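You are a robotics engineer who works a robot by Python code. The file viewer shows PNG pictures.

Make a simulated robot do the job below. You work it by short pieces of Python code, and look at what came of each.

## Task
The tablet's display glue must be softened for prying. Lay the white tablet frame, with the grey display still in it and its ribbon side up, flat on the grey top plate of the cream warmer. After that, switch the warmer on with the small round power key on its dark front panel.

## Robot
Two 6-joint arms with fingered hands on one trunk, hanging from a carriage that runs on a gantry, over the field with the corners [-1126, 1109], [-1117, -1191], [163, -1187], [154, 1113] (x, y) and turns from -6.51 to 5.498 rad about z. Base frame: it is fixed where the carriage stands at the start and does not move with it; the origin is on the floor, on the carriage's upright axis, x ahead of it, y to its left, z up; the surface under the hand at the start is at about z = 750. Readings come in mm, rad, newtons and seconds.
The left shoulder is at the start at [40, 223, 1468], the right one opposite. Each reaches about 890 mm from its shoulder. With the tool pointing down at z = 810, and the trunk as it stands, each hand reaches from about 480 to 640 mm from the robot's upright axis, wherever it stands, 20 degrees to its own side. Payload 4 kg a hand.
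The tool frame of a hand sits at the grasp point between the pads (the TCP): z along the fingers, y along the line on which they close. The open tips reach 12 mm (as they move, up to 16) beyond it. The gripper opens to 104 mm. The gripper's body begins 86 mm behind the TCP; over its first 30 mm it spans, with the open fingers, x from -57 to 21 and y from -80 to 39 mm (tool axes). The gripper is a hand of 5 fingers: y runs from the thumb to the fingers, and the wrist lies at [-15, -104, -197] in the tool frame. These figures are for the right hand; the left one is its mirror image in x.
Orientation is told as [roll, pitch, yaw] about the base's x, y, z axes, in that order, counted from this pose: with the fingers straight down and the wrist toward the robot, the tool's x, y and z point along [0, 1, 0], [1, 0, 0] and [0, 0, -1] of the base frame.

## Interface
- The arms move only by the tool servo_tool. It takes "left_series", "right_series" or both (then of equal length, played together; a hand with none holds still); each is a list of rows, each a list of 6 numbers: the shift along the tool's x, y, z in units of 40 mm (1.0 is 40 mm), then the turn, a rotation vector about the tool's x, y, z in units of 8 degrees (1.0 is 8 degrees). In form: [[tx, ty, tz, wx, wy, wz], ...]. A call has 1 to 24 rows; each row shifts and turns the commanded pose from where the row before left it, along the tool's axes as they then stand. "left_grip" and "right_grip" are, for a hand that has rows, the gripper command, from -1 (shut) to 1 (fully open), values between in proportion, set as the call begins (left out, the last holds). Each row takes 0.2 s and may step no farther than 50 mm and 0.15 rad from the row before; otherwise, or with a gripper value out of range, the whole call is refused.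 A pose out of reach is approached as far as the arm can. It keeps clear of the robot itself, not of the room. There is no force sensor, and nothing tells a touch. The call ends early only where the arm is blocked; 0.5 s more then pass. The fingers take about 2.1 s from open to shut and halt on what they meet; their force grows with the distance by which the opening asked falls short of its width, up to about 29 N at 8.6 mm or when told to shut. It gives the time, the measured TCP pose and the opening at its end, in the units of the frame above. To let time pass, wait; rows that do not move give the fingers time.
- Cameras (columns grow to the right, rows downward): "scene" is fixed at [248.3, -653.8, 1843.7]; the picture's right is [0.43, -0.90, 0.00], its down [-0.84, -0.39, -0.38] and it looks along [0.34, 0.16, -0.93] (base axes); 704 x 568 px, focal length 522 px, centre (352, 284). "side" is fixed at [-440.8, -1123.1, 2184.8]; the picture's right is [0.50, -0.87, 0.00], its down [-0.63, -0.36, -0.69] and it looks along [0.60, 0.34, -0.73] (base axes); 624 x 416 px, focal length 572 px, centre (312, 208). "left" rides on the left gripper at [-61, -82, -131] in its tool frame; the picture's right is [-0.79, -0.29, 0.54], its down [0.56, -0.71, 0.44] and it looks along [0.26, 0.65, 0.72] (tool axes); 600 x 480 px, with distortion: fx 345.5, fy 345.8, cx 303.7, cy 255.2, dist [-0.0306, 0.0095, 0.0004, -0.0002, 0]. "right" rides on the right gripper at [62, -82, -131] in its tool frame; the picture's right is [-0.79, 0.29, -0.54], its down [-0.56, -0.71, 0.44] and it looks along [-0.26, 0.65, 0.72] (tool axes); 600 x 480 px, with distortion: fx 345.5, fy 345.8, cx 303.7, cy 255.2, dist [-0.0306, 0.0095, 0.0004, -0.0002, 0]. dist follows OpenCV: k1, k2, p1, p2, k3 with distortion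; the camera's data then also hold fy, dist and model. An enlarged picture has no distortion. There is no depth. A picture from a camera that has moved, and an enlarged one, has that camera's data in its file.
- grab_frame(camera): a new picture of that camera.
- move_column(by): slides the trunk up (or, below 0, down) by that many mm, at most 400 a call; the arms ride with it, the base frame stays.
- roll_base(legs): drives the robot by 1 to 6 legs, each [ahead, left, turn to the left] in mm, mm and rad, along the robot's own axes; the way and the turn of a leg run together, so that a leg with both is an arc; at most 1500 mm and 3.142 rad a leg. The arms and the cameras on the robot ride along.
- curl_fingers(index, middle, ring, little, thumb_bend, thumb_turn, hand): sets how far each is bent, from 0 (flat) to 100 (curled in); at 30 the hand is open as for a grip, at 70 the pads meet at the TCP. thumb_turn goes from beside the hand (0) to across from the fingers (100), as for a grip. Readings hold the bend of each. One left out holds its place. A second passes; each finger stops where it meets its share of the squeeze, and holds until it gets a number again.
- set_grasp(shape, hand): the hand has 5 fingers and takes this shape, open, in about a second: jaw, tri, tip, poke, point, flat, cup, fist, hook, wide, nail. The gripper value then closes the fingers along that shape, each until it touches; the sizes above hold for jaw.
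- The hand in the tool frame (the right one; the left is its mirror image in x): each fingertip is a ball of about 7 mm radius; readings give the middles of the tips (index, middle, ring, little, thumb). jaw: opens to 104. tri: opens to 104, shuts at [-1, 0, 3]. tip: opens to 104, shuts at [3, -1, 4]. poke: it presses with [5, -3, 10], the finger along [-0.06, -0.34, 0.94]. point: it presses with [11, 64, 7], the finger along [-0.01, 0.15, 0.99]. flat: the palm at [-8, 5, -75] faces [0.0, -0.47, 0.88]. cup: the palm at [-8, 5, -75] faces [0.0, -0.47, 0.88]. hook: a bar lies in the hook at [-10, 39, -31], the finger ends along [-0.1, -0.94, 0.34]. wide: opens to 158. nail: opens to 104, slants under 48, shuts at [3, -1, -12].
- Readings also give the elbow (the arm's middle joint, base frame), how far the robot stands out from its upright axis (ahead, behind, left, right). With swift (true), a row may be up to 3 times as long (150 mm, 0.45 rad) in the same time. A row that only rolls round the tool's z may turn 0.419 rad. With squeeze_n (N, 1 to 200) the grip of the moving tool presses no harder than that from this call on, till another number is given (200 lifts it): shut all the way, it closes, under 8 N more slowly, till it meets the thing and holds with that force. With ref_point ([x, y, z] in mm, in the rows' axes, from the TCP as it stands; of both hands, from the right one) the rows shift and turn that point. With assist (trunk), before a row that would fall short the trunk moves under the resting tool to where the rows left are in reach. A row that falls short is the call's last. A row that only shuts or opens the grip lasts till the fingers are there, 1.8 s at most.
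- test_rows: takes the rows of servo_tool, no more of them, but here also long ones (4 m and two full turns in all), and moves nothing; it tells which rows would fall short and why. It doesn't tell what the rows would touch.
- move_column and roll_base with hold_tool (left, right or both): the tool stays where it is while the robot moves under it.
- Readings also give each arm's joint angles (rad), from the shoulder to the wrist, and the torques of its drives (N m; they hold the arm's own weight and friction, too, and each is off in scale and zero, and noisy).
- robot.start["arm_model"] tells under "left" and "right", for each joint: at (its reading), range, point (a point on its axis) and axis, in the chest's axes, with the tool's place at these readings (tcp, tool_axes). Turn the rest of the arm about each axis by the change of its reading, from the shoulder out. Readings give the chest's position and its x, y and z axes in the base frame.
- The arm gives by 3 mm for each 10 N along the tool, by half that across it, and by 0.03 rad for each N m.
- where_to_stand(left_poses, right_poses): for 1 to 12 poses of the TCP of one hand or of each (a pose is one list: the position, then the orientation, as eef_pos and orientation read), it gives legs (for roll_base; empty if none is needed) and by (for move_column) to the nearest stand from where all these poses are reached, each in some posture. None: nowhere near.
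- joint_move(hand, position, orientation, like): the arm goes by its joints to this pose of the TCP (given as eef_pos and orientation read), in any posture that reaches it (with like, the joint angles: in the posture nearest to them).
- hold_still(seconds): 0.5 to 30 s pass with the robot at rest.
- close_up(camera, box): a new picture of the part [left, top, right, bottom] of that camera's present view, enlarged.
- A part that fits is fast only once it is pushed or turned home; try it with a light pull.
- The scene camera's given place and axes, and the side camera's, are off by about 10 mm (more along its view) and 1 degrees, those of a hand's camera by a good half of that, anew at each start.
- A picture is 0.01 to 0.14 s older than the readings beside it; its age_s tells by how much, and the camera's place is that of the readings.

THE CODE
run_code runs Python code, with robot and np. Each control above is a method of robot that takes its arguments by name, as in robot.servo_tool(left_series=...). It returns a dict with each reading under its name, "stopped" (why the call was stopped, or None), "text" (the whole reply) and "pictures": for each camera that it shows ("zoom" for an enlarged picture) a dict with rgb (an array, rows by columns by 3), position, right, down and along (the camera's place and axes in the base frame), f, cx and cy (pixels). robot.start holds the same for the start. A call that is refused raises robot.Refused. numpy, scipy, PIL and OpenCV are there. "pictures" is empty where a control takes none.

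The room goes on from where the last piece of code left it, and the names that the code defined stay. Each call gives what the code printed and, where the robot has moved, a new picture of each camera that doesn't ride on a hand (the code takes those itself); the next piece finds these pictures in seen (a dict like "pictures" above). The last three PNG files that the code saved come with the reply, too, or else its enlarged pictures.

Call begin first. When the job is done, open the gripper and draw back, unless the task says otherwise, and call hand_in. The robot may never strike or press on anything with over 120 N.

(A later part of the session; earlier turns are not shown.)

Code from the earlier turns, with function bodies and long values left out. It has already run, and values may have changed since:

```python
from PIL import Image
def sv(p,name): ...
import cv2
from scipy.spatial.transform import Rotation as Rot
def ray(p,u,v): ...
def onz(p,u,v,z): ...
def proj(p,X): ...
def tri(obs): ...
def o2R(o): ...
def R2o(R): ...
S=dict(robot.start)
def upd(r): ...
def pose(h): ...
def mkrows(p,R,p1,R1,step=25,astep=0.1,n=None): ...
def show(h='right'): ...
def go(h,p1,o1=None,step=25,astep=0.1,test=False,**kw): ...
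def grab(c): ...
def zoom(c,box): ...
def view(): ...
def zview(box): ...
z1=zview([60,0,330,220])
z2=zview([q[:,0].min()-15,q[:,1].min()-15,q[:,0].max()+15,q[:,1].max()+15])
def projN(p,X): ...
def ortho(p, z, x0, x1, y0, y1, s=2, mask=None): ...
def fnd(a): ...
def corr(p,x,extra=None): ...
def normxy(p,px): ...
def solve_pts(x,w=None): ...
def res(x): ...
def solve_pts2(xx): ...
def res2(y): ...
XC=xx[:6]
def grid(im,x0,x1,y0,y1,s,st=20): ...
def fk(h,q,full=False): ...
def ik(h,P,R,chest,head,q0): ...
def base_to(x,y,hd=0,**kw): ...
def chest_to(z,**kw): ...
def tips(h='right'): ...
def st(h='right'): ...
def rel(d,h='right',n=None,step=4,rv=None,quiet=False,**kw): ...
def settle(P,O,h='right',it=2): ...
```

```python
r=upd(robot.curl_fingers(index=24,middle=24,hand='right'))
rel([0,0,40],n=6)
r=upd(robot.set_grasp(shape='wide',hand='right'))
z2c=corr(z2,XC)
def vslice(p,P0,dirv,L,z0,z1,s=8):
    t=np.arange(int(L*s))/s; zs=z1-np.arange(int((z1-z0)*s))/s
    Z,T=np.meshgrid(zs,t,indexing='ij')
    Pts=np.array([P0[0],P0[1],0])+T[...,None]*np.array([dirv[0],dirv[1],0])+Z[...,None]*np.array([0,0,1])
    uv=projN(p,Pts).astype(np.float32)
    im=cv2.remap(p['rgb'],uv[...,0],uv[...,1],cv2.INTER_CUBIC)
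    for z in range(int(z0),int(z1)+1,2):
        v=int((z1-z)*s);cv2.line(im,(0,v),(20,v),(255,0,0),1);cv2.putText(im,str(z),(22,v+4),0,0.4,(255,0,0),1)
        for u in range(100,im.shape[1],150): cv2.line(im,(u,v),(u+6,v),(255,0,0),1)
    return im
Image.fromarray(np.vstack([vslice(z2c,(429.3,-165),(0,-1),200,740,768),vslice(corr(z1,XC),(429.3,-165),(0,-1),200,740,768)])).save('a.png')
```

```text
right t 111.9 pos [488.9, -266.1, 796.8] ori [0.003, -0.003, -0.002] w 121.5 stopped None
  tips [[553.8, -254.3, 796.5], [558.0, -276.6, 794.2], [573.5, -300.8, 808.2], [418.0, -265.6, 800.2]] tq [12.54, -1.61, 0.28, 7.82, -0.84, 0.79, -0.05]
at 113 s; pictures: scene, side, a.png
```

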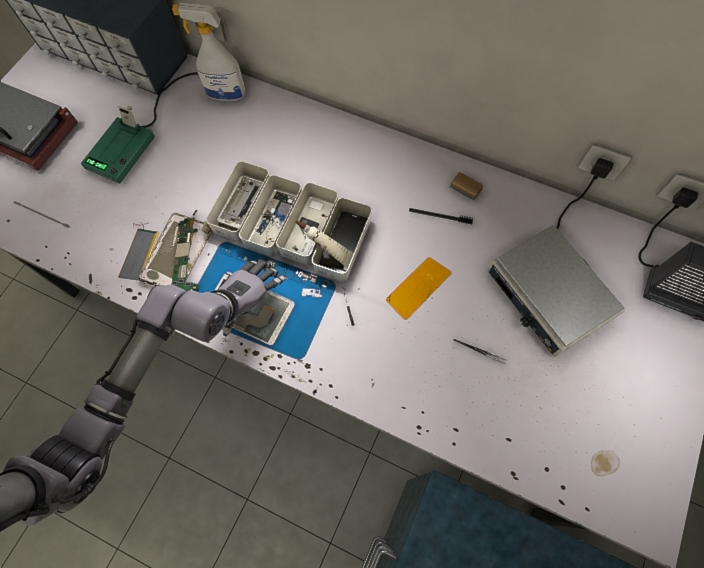

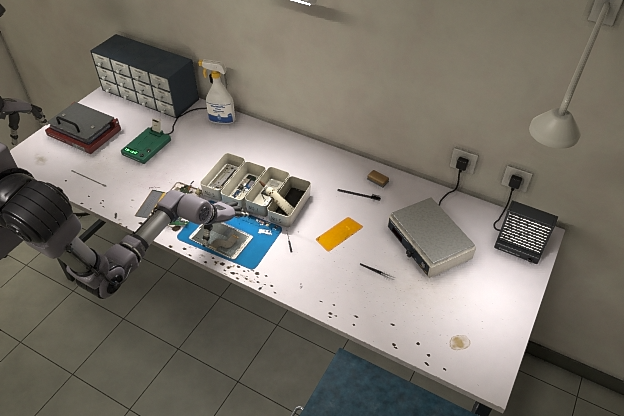

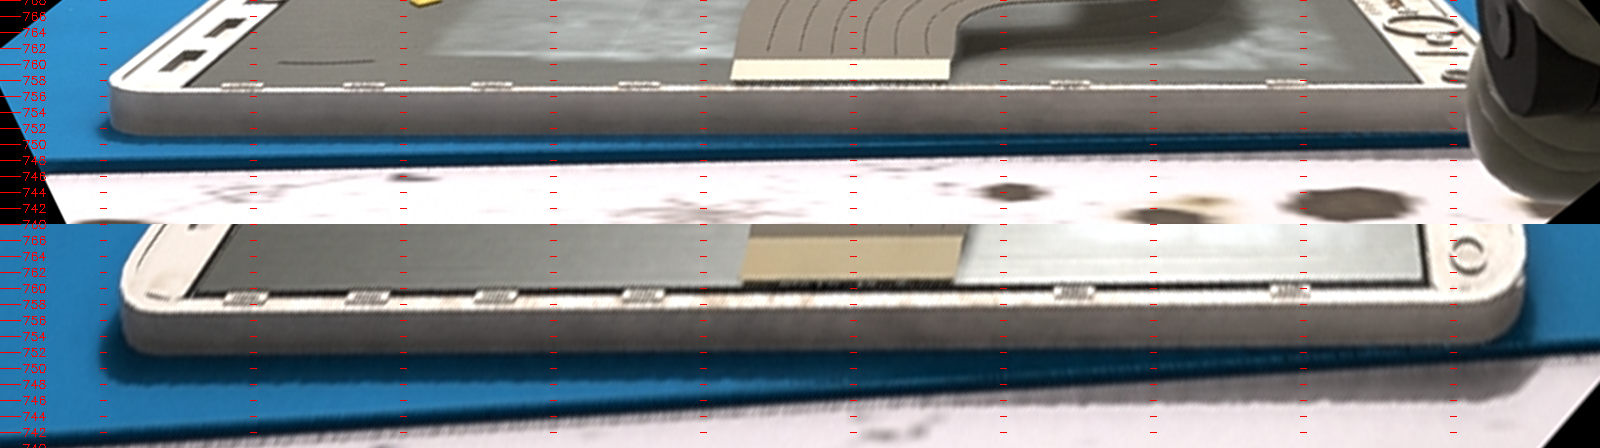

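```python
r=upd(robot.servo_tool(right_series=[[0]*6]*2,right_grip=0.55))
go('right',[440,-330,880],[0,0.35,0]); upd(robot.hold_still(seconds=0.6))
p=view(); pc=corr(p,XC)
box=(340,620,-420,-130)
Image.fromarray(np.hstack([grid(ortho(pc,z,*box,3)[0],*box,3) for z in (757.3,749.5)])).save('a.png')
```

```text
right t 116.6 pos [441.5, -328.3, 879.8] ori [-0.003, 0.354, 0.0] w 122.0 stopped None
at 117 s; pictures: scene, side, a.png
```

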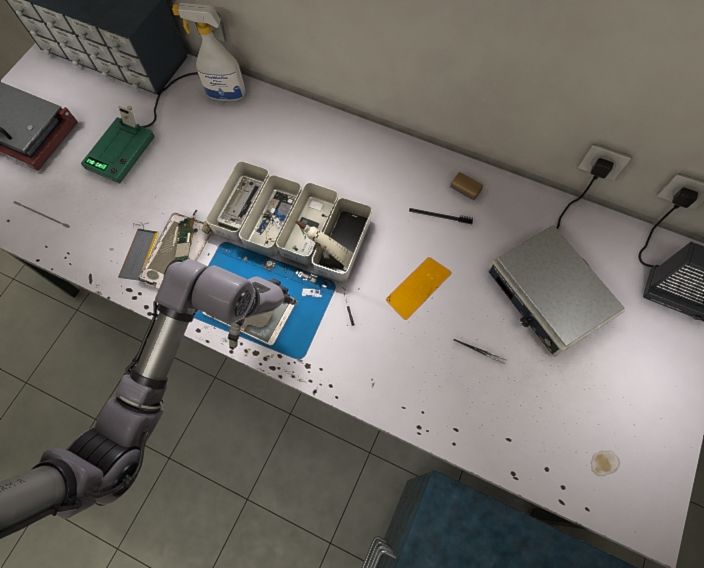

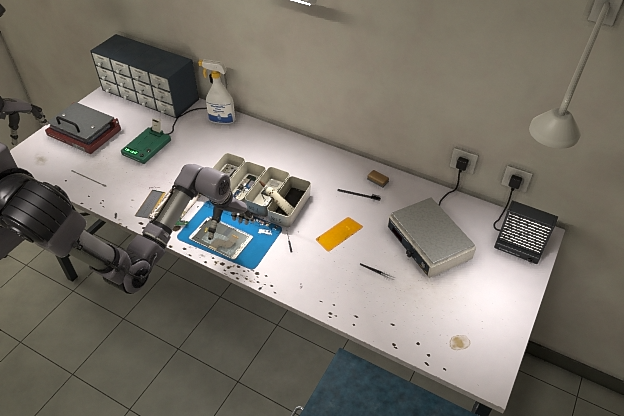

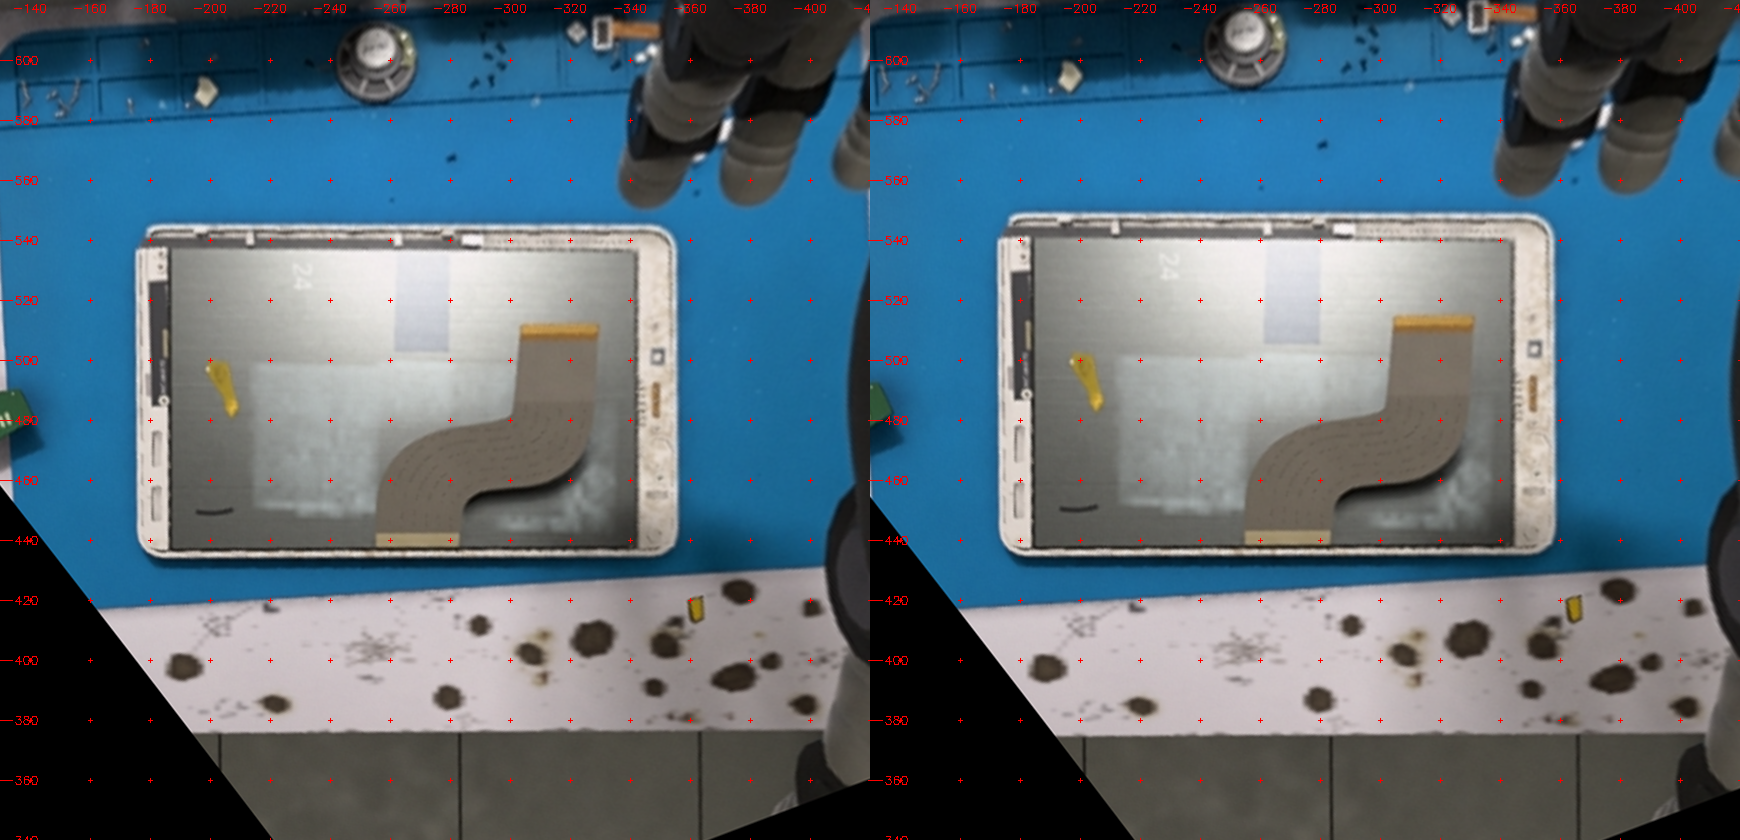

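```python
go('right',[489.7,-266,790],[0,0,0]); go('right',[489.7,-266,768],[0,0,0],step=8)
def avgpose(h='right',n=1):
    return pose(h)
p,R=pose('right'); rel([489.7-p[0],-266-p[1],762-p[2]],n=3)
rel([0,0,-1.5],n=1); rel([0,0,-1],n=1)
```

```text
right t 118.7 pos [489.8, -265.6, 790.9] ori [-0.002, -0.001, 0.004] w 122.0 stopped None
right t 119.7 pos [489.3, -267.9, 768.1] ori [-0.003, -0.002, -0.006] w 122.0 stopped None
right t 120.6 pos [490.9, -264.9, 760.7] ori [-0.003, -0.002, -0.006] w 122.0 stopped None
  tips [[557.8, -253.5, 762.9], [560.0, -275.6, 762.5], [559.5, -297.2, 766.6], [422.1, -265.1, 763.3]] tq [13.13, -1.68, 0.16, 8.09, -0.97, 0.82, 0.02]
right t 121.0 pos [490.8, -267.1, 760.8] ori [-0.002, -0.002, -0.006] w 122.0 stopped None
  tips [[557.7, -255.7, 763.0], [559.9, -277.8, 762.6], [559.4, -299.4, 766.7], [422.0, -267.3, 763.4]] tq [13.21, -0.66, 0.34, 8.05, -0.84, 0.85, 0.02]
right t 121.4 pos [491.9, -266.4, 758.5] ori [-0.003, -0.002, -0.006] w 122.0 stopped None
  tips [[558.8, -255.0, 760.7], [561.0, -277.1, 760.3], [560.5, -298.7, 764.4], [423.1, -266.6, 761.1]] tq [13.03, -0.78, 0.33, 7.76, -0.79, 0.82, -0.04]
at 121 s; pictures: scene, side
```

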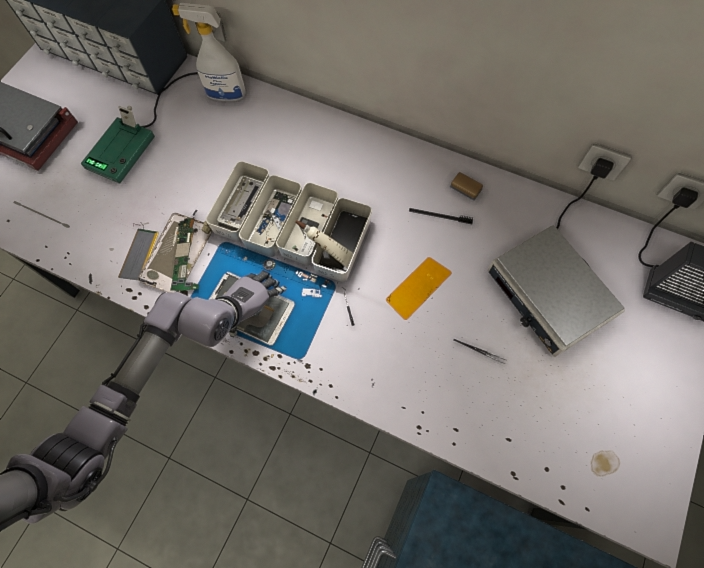

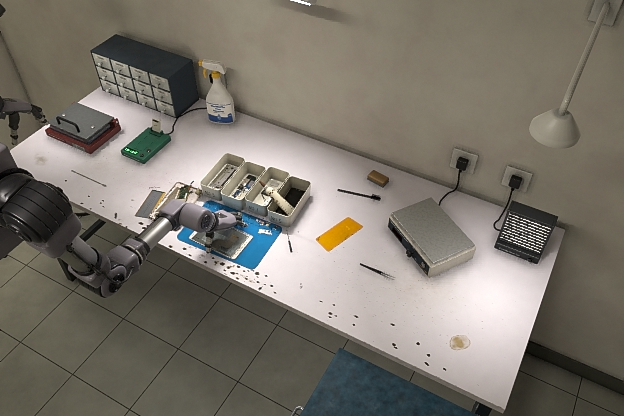

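```python
rel([-28,2,0.3],n=10)
sv(view(),'a.png'); sv(zoom('side',[180,205,270,275]),'b.png')
```

```text
right t 123.7 pos [462.6, -264.5, 758.0] ori [-0.003, -0.004, -0.006] w 122.4 stopped None
  tips [[531.4, -253.0, 760.9], [531.1, -275.4, 758.9], [531.2, -296.8, 764.1], [393.8, -264.7, 760.4]] tq [10.16, -1.82, 0.18, 7.62, -0.83, 0.45, -0.07]
at 124 s; pictures: scene, side, a.png, b.png
```

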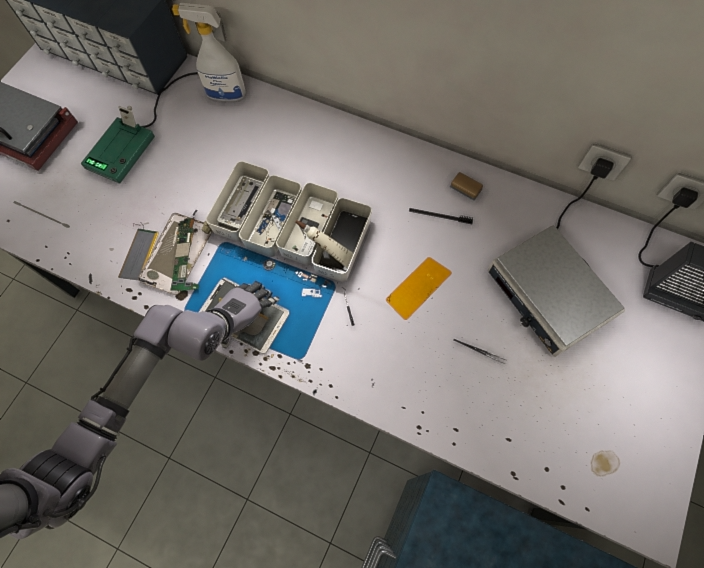

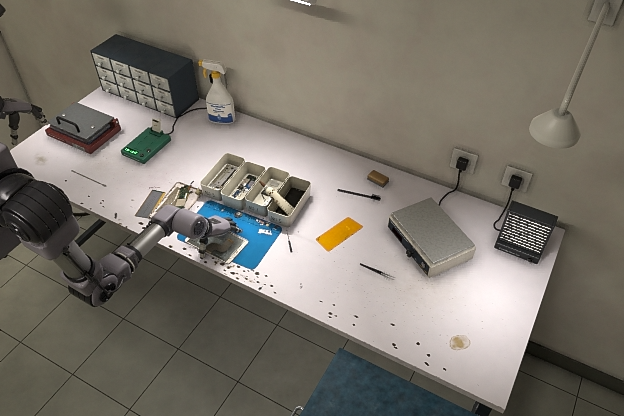

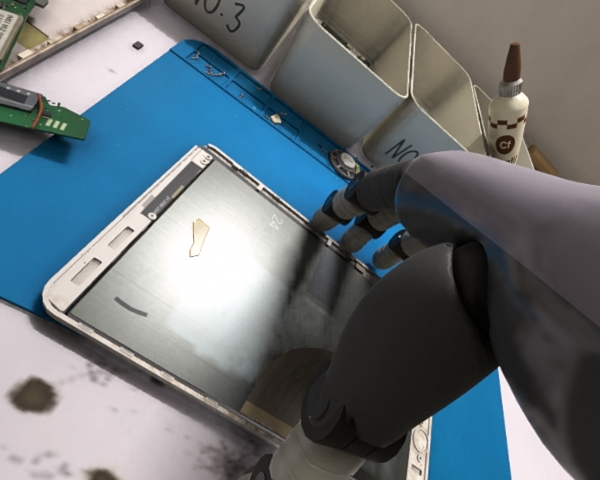

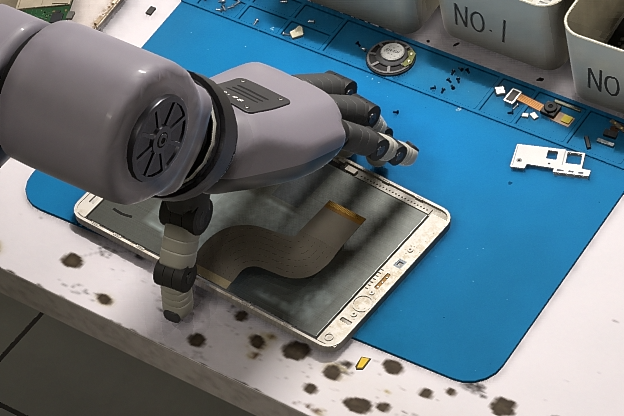

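```python
rel([-40,4,0.6],n=14)
p=view(); sv(zoom('side',[170,205,270,285]),'b.png')
box=(320,560,-400,-130)
Image.fromarray(np.hstack([grid(ortho(corr(p,XC),z,*box,3)[0],*box,3) for z in (757.3,749.5)])).save('a.png')
```

```text
right t 127.0 pos [426.3, -259.4, 763.0] ori [0.0, -0.011, -0.006] w 122.0 stopped None
  tips [[495.0, -247.9, 766.5], [494.8, -270.3, 764.4], [494.8, -291.7, 769.5], [357.5, -259.6, 764.9]] tq [5.07, -1.5, 0.23, 5.99, -0.44, -0.47, -0.09]
at 127 s; pictures: scene, side, b.png, a.png
```

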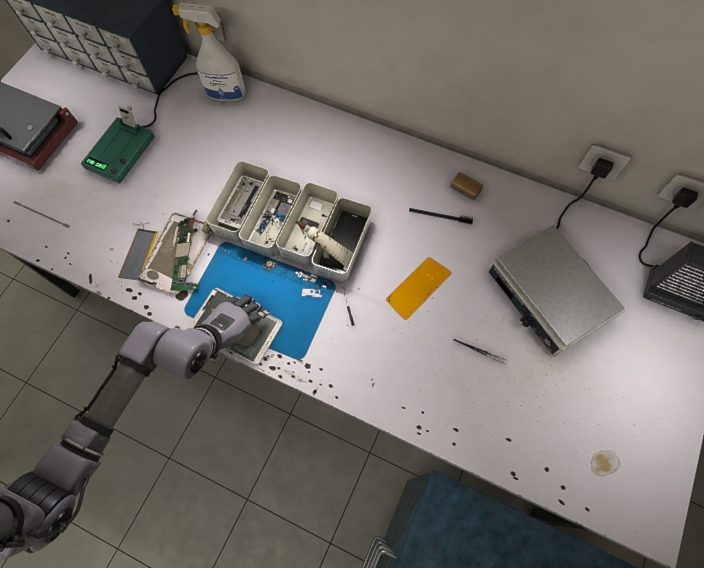

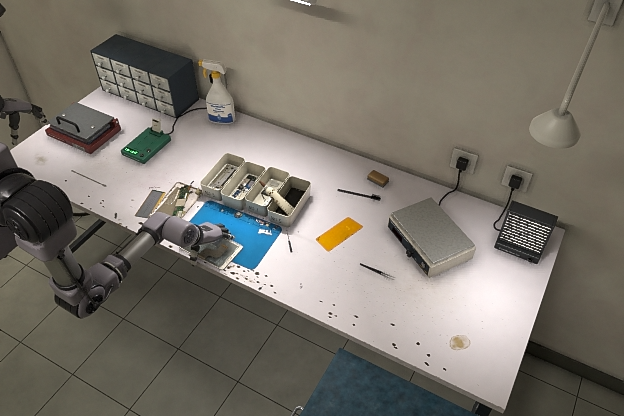

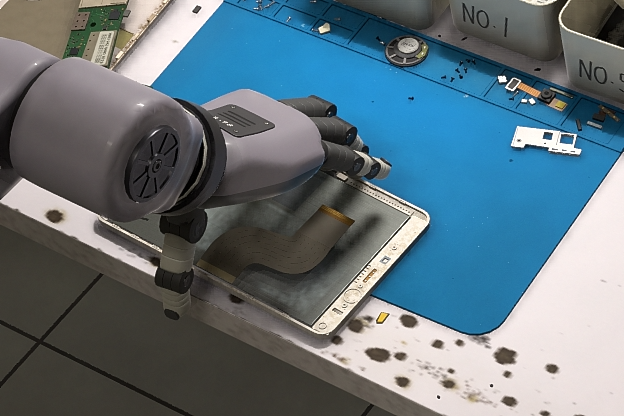

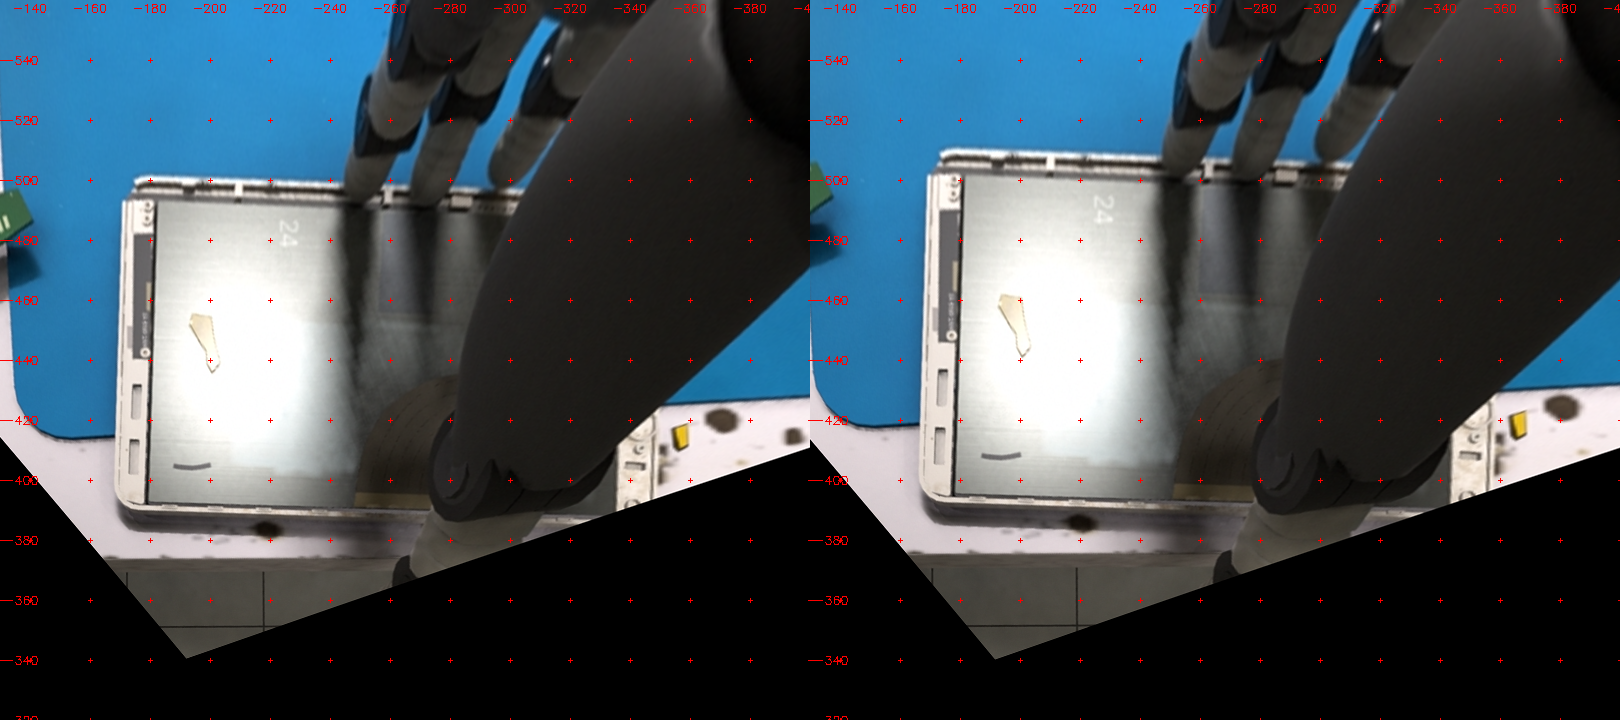

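```python
rel([0,0,10],n=2); rel([21,0,0],n=3); 
rel([0,0,-8],n=3); rel([0,0,-1.5],n=1);rel([0,0,-1],n=1)
```

```text
right t 127.9 pos [423.1, -259.9, 769.7] ori [0.0, 0.0, -0.005] w 121.3 stopped None
  tips [[491.9, -248.3, 772.4], [488.4, -270.6, 769.5], [491.7, -292.1, 775.4], [354.3, -260.2, 772.4]] tq [9.14, -1.78, 0.34, 8.21, -0.81, 0.72, -0.05]
right t 128.9 pos [444.9, -259.0, 770.2] ori [0.0, 0.0, -0.005] w 121.9 stopped None
  tips [[513.7, -247.4, 772.9], [514.2, -268.6, 771.2], [513.5, -291.2, 775.9], [376.1, -259.3, 772.9]] tq [9.95, -0.82, -0.05, 8.01, -0.81, 0.79, 0.0]
right t 129.8 pos [443.0, -260.6, 761.0] ori [0.0, 0.0, -0.005] w 121.9 stopped None
  tips [[511.8, -249.0, 763.7], [512.3, -270.2, 762.0], [511.6, -292.8, 766.7], [374.2, -260.9, 763.7]] tq [8.98, -1.05, 0.02, 7.64, -0.8, 0.79, -0.03]
right t 130.2 pos [444.2, -261.5, 760.3] ori [0.0, 0.0, -0.005] w 121.9 stopped None
  tips [[513.0, -249.9, 763.0], [513.5, -271.1, 761.3], [512.8, -293.7, 766.0], [375.4, -261.8, 763.0]] tq [10.66, -1.16, 0.26, 7.82, -0.82, 0.81, 0.03]
right t 130.6 pos [443.4, -262.2, 758.7] ori [0.0, 0.0, -0.005] w 121.9 stopped None
  tips [[512.2, -250.6, 761.4], [512.7, -271.8, 759.7], [512.0, -294.4, 764.4], [374.5, -261.5, 763.3]] tq [10.2, -0.76, -0.14, 8.06, -0.8, 0.67, -0.06]
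at 131 s; pictures: scene, side
```

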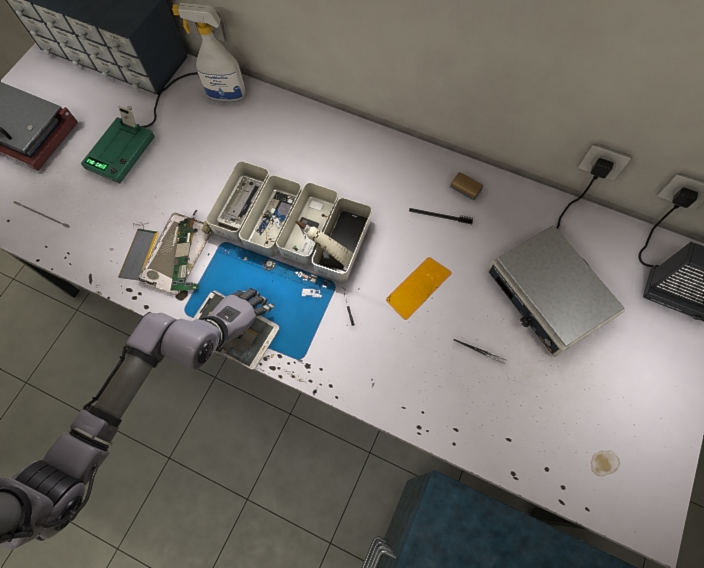

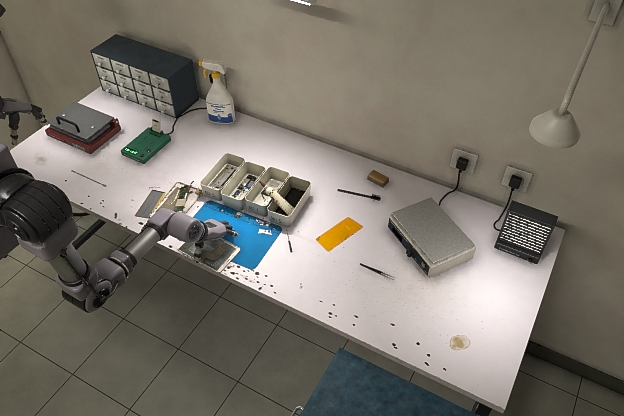

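```python
p=view(); sv(zoom('side',[170,205,270,285]),'b.png'); sv(p,'c.png')
box=(320,560,-400,-130)
Image.fromarray(np.hstack([grid(ortho(corr(p,XC),z,*box,3)[0],*box,3) for z in (757.3,749.5)])).save('a.png')
```

```text
at 131 s; pictures: b.png, c.png, a.png
```

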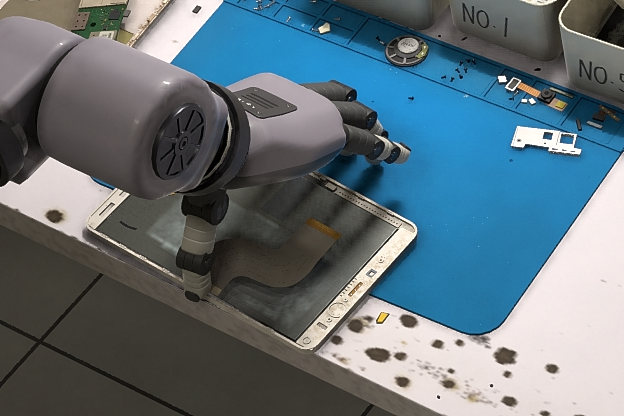

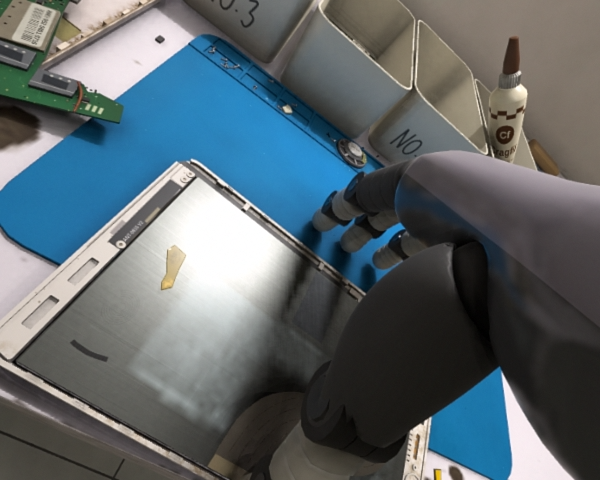

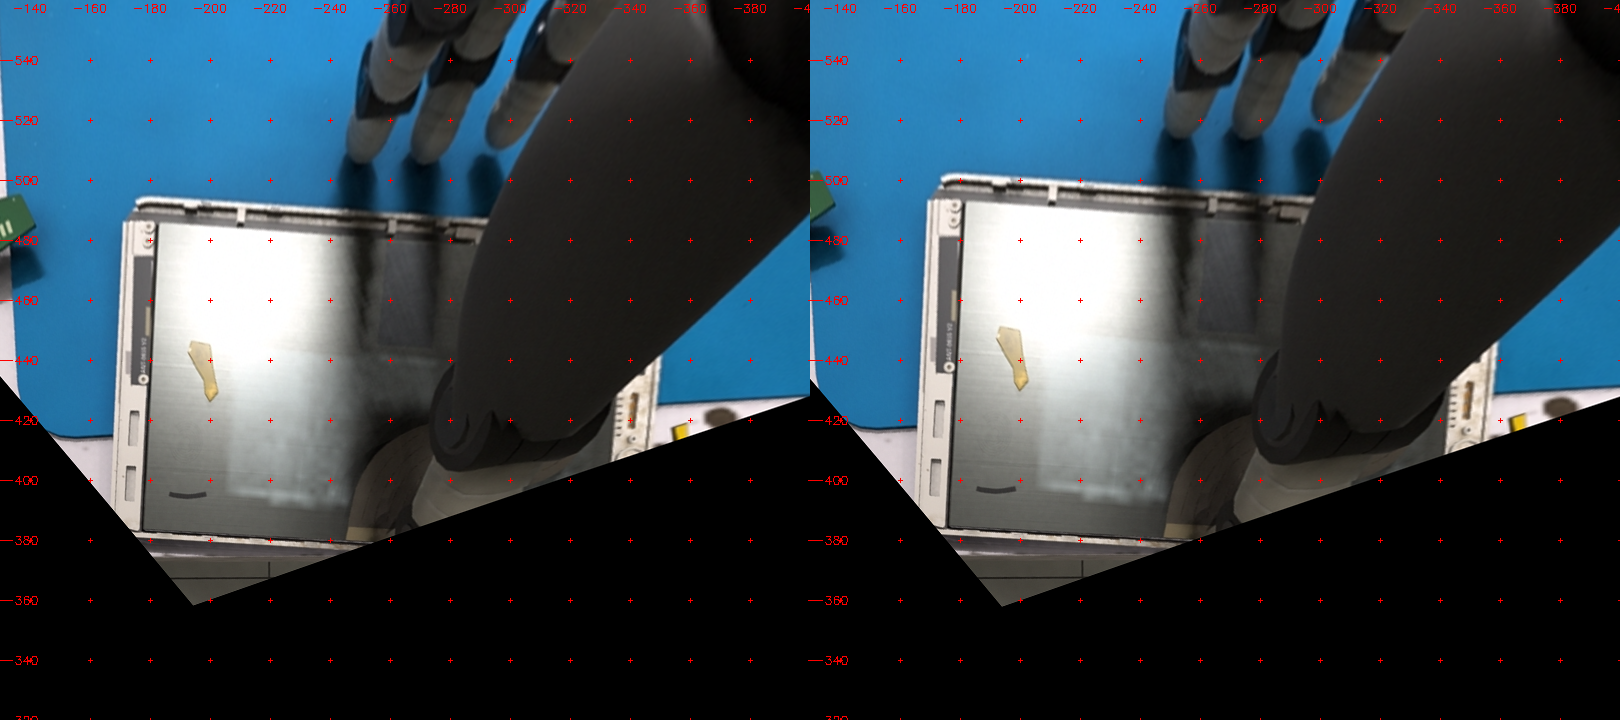

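```python
rel([0,0,9],n=3); rel([-9.5,2,0],n=3,right_grip=0.62); upd(robot.servo_tool(right_series=[[0]*6]*2,right_grip=0.53)); st()
rel([0,0,-7],n=3); rel([0,0,-1.5],n=1)
sv(zoom('side',[170,205,270,285]),'b.png'); sv(zview([270,180,410,300]),'c.png')
```

```text
right t 131.7 pos [445.6, -260.1, 768.2] ori [0.0, -0.002, -0.005] w 121.9 stopped None
  tips [[514.4, -248.5, 771.0], [514.9, -269.7, 769.3], [514.2, -292.3, 774.0], [376.7, -259.4, 772.7]] tq [10.1, -1.7, -0.16, 7.8, -0.85, 0.71, -0.05]
right t 132.6 pos [434.0, -258.2, 768.5] ori [0.0, -0.002, -0.005] w 126.3 stopped None
  tips [[504.3, -246.2, 772.2], [505.1, -268.8, 771.6], [505.3, -291.5, 775.8], [363.1, -257.6, 772.3]] tq [10.02, -1.99, -0.18, 8.02, -0.82, 0.84, -0.03]
  tips [[501.6, -246.7, 770.9], [501.8, -269.5, 770.1], [501.1, -291.1, 774.1], [366.6, -257.4, 770.4]] tq [9.83, -1.61, 0.11, 8.21, -0.81, 0.81, 0.02]
right t 135.0 pos [434.6, -257.9, 760.9] ori [0.0, 0.0, -0.005] w 122.0 stopped None
  tips [[501.9, -246.2, 763.1], [502.1, -269.0, 762.3], [501.4, -290.6, 766.3], [366.9, -256.9, 762.8]] tq [10.32, -1.23, 0.34, 8.01, -0.87, 0.86, 0.03]
right t 135.3 pos [434.8, -257.4, 760.5] ori [0.0, 0.0, -0.005] w 122.0 stopped None
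  tips [[502.1, -245.7, 762.7], [502.3, -268.5, 761.9], [501.6, -290.1, 765.9], [367.1, -256.4, 762.4]] tq [10.06, -1.22, 0.21, 8.07, -0.83, 0.87, -0.01]
at 135 s; pictures: scene, side, b.png, c.png
```

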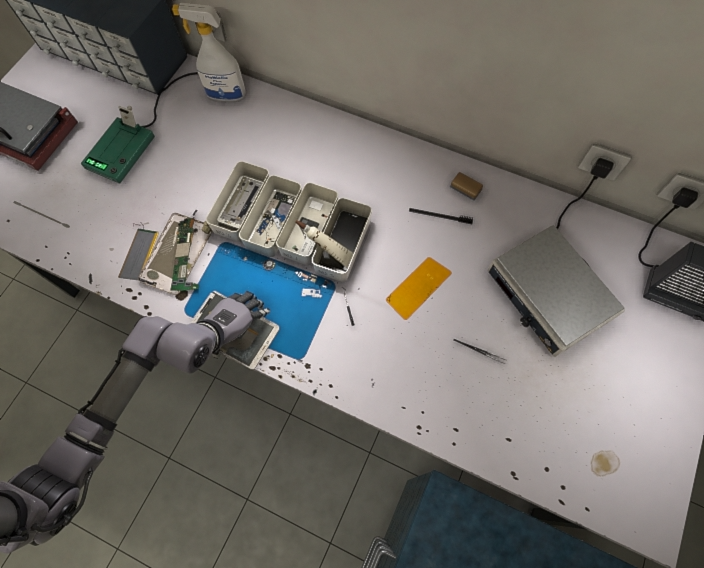

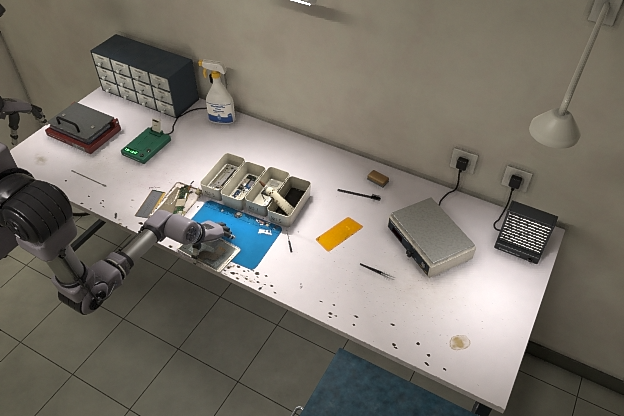

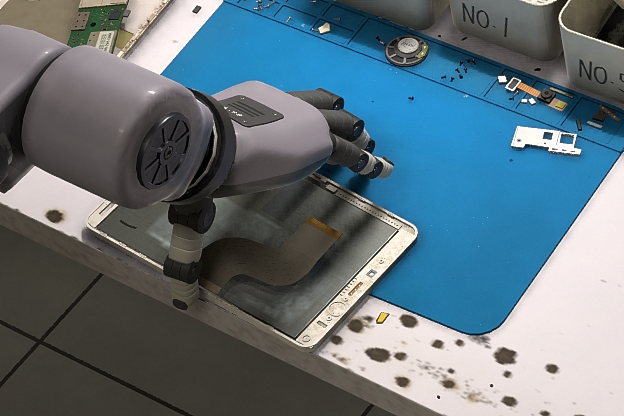

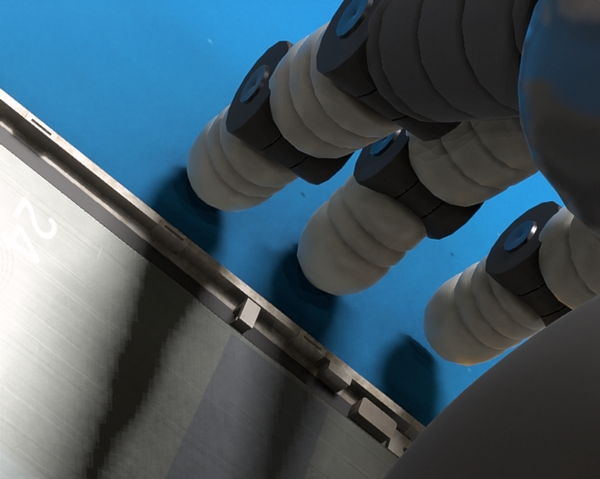

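```python
rel([-3,-2,-4.5],n=3,rv=[0,-0.03,0])
for k in range(4):
    rel([-5,0,0],n=2,quiet=True)
    print(k,S['right_eef_pos'],S['right_orientation'],tips()[[0,1,4]].tolist(),S['right_joint torques'])
    if tips()[:2,2].mean()>761.7: break
p=view(); sv(zoom('side',[170,205,270,285]),'b.png'); sv(zview([270,180,410,300]),'c.png')
Image.fromarray(grid(ortho(corr(p,XC),757.3,*box,3)[0],*box,3)).save('a.png')
```

```text
right t 136.5 pos [432.1, -260.4, 754.6] ori [0.002, -0.034, -0.004] w 121.8 stopped None
  tips [[499.2, -248.7, 759.1], [499.6, -271.5, 758.3], [498.7, -293.1, 762.2], [364.4, -259.4, 754.2]] tq [8.02, -1.43, -0.03, 7.29, -0.9, 0.53, -0.06]
0 [426.6, -259.5, 755.4] [0.003, -0.036, -0.003] [[493.7, -247.7, 760.1], [495.1, -269.5, 758.4], [358.9, -258.6, 754.9]] [7.29, -2.17, 0.2, 6.72, -0.69, 0.24, 0.0]
1 [422.9, -259.3, 756.1] [0.001, -0.039, -0.004] [[490.0, -247.6, 760.9], [491.0, -269.6, 759.6], [355.2, -258.3, 755.4]] [5.74, -2.01, 0.05, 5.99, -0.65, 0.1, -0.11]
2 [418.7, -260.9, 755.3] [0.002, -0.036, -0.006] [[485.8, -249.3, 759.9], [485.7, -271.9, 758.4], [351.0, -259.8, 754.8]] [5.33, -1.0, 0.34, 6.28, -0.65, -0.06, -0.11]
3 [413.0, -260.7, 755.5] [0.002, -0.04, -0.005] [[480.1, -249.0, 760.4], [480.0, -271.6, 758.9], [345.3, -259.7, 754.7]] [5.32, -2.57, 0.46, 6.16, -0.67, -0.1, -0.1]
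at 140 s; pictures: scene, side, b.png, c.png, a.png
```

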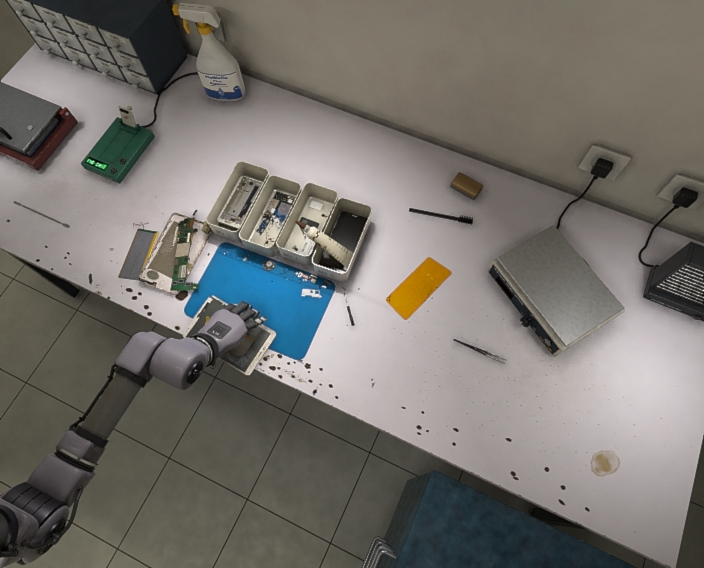

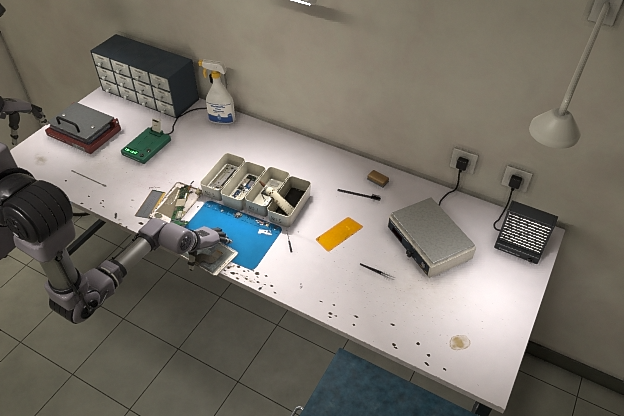

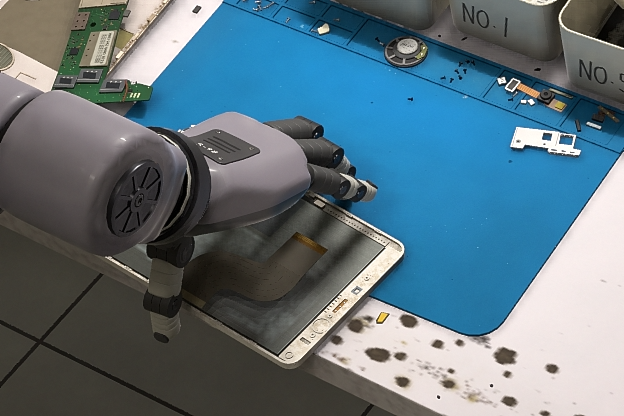

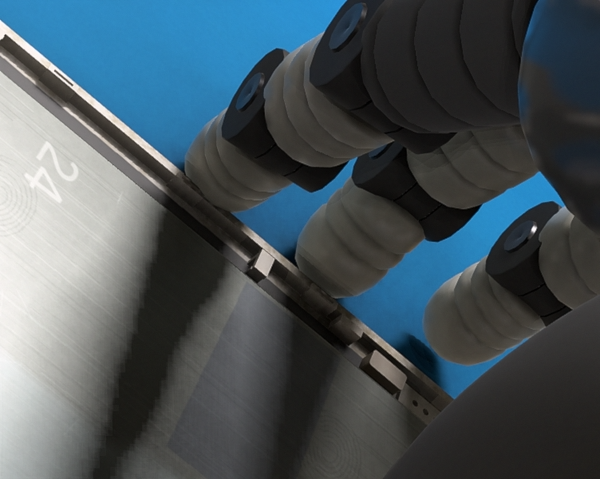

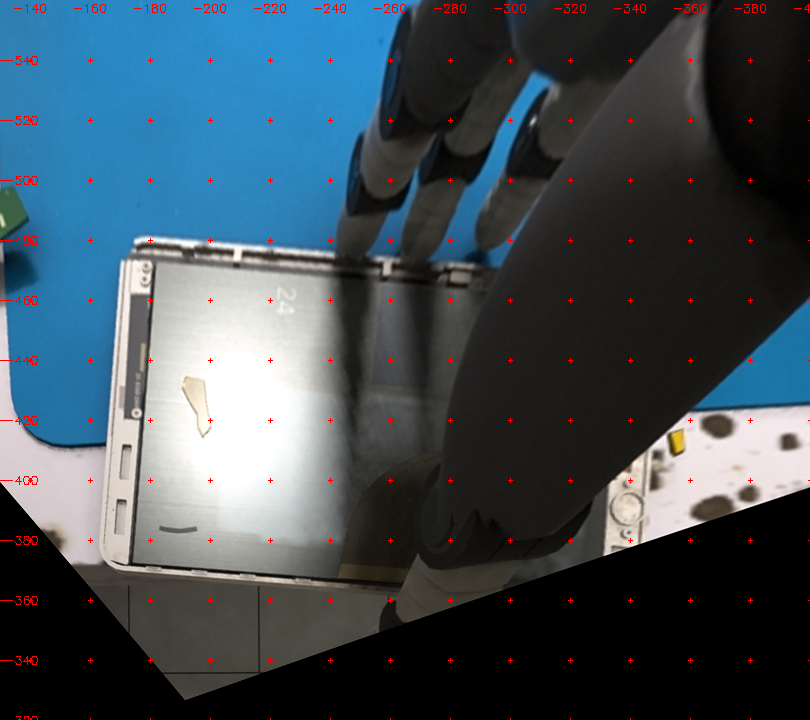

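```python
rel([-4,-1,0.3],n=4,rv=[-0.035,0,0.06])
for k in range(2):
    rel([-5,0,0],n=2,quiet=True)
    print(k,S['right_eef_pos'],S['right_orientation'],tips()[[0,1,4]].tolist(),S['right_joint torques'])
    if tips()[:2,2].mean()>762: break
p=view(); sv(zoom('side',[170,205,270,285]),'b.png'); sv(zview([270,180,410,300]),'c.png')
Image.fromarray(grid(ortho(corr(p,XC),757.3,*box,3)[0],*box,3)).save('a.png')
```

```text
right t 141.4 pos [407.4, -261.7, 755.0] ori [-0.036, -0.037, 0.058] w 120.3 stopped None
  tips [[472.9, -245.8, 758.9], [473.4, -268.0, 758.5], [475.9, -290.0, 764.0], [339.7, -264.9, 754.4]] tq [7.12, -1.38, 0.38, 7.11, -0.47, 0.23, -0.12]
0 [404.2, -261.6, 756.1] [-0.033, -0.034, 0.06] [[470.5, -245.3, 758.9], [472.4, -267.4, 759.8], [336.6, -264.9, 755.7]] [6.65, -1.19, -0.01, 7.31, -0.73, 0.3, -0.05]
1 [398.0, -260.7, 755.0] [-0.033, -0.034, 0.06] [[464.3, -244.4, 757.8], [466.2, -266.5, 758.7], [330.4, -264.0, 754.6]] [5.88, -0.82, 0.21, 7.31, -0.7, 0.44, -0.17]
at 143 s; pictures: scene, side, b.png, c.png, a.png
```

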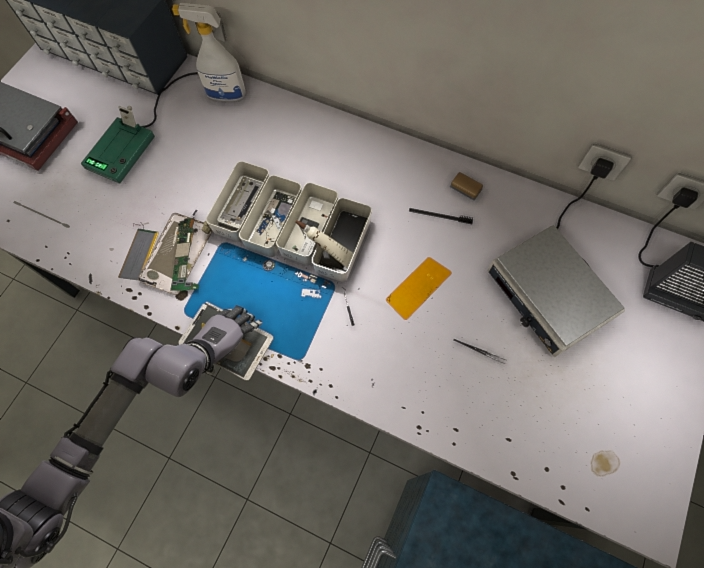

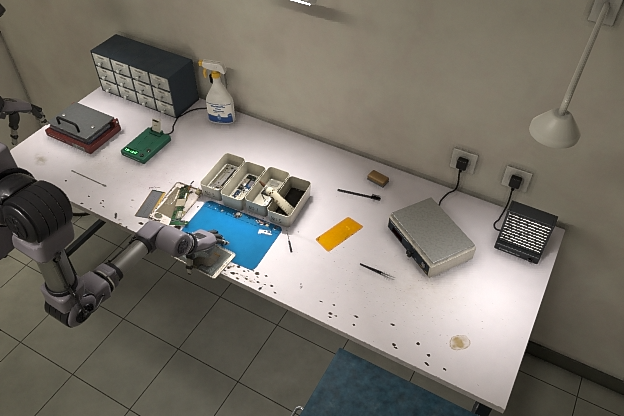

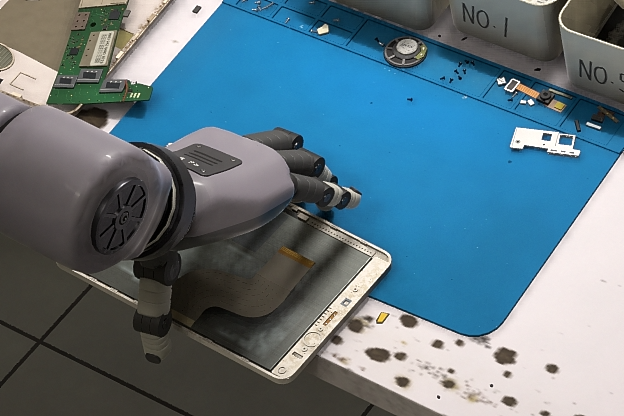

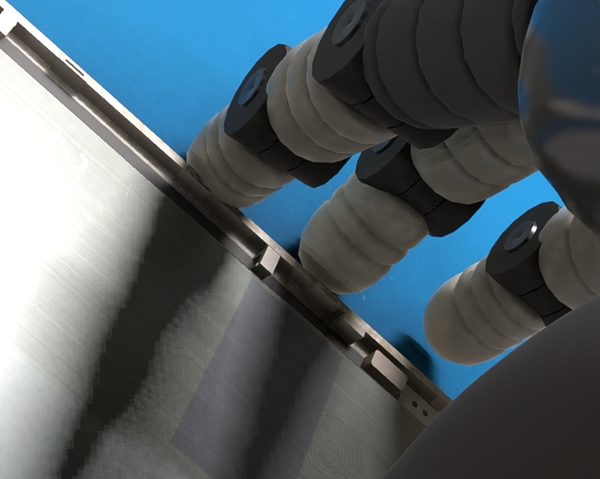

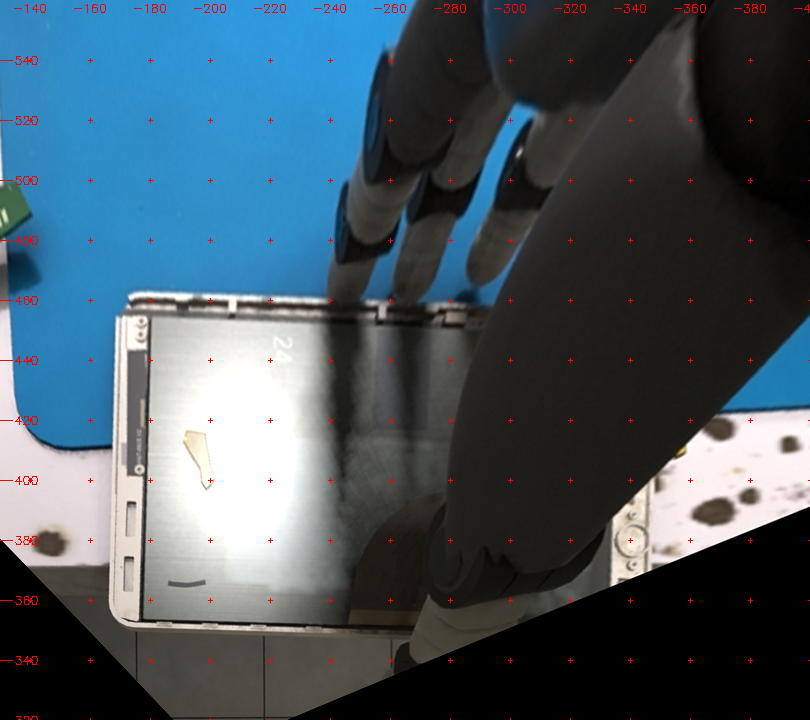

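```python
rel([2,0,2.5],n=2); rel([3,2,0],n=3,rv=[0.033,0,-0.09])
r=upd(robot.set_grasp(shape='point',hand='left')); print(S['left_fingertips'],S['left_bend'],S['left_joint angles']); show('left')
TIPL=np.array(S['left_fingertips'][0])
def left_pose(tip,O):
    R=o2R(O); return np.array(tip)-R@TIPL,R
for O in ([0,-0.25,-1.0],[0,-0.25,-1.3],[0,-0.15,-1.2],[0,-0.3,-0.8]):
    P,R=left_pose([359,-180,765],O)
    q,e_,pts=ik('left',P,R,np.array(S['chest position']),S['robot x, y, heading'][2],S['left_joint angles'])
    print(O,P.round(),q,round(e_,1),'elbow',pts[3].round(),'wrist',pts[5].round()); print((np.array(S['left_fingertips'])@R.T+P).round().tolist())
```

```text
right t 143.5 pos [398.9, -261.2, 757.7] ori [-0.035, -0.031, 0.058] w 120.6 stopped None
  tips [[464.7, -245.3, 760.3], [467.1, -267.1, 761.2], [467.4, -289.5, 766.3], [331.2, -264.4, 757.5]] tq [7.69, -2.29, 0.02, 8.08, -0.84, 0.61, -0.02]
right t 144.4 pos [404.3, -258.5, 757.4] ori [-0.003, -0.031, -0.034] w 121.3 stopped None
  tips [[471.3, -248.5, 761.2], [471.7, -270.7, 760.6], [470.0, -293.1, 765.0], [336.6, -255.5, 757.2]] tq [8.05, -1.97, 0.24, 7.98, -0.97, 0.88, 0.0]
[[-12.7, 64.3, -0.9], [10.2, -7.1, -55.5], [26.0, -11.3, -55.7], [42.8, -10.5, -60.9], [-18.7, 33.5, -27.6]] [27.0, 98.0, 96.0, 96.0, 95.0, 85.0] [-0.229, 1.044, 0.0, 2.279, 0.642, -1.187, 0.651]
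left t 146.0 pos [381.8, 363.0, 1020.0] ori [-0.001, -0.002, -0.001] w 0.1 stopped None
[0, -0.25, -1.0] [ 336. -121.  748.] [-0.075 -0.401  0.     1.44   0.623 -1.031 -1.381] 36.7 elbow [  -4.   50. 1022.] wrist [283.  56. 882.]
[[359.0, -180.0, 765.0], [334.0, -98.0, 800.0], [345.0, -86.0, 799.0], [359.0, -77.0, 805.0], [334.0, -153.0, 783.0]]
[0, -0.25, -1.3] [ 355. -117.  748.] [ 0.072 -0.401  0.     1.328  0.548 -1.215 -1.472] 13.7 elbow [  42.   50. 1026.] wrist [336.  47. 902.]
[[359.0, -180.0, 765.0], [359.0, -94.0, 800.0], [373.0, -86.0, 799.0], [389.0, -81.0, 805.0], [343.0, -146.0, 783.0]]
[0, -0.15, -1.2] [ 348. -116.  755.] [ 0.052 -0.401  0.     1.363  0.507 -1.209 -1.379] 34.8 elbow [  36.   50. 1025.] wrist [332.  53. 906.]
[[359.0, -180.0, 765.0], [352.0, -98.0, 808.0], [365.0, -89.0, 808.0], [381.0, -83.0, 813.0], [341.0, -150.0, 787.0]]
[0, -0.3, -0.8] [ 325. -127.  745.] [-0.172 -0.401  0.     1.467  0.758 -0.852 -1.419] 47.9 elbow [ -35.   50. 1023.] wrist [240.  51. 859.]
[[359.0, -180.0, 765.0], [317.0, -104.0, 796.0], [325.0, -90.0, 795.0], [337.0, -77.0, 800.0], [329.0, -157.0, 781.0]]
at 146 s; pictures: scene, side
```

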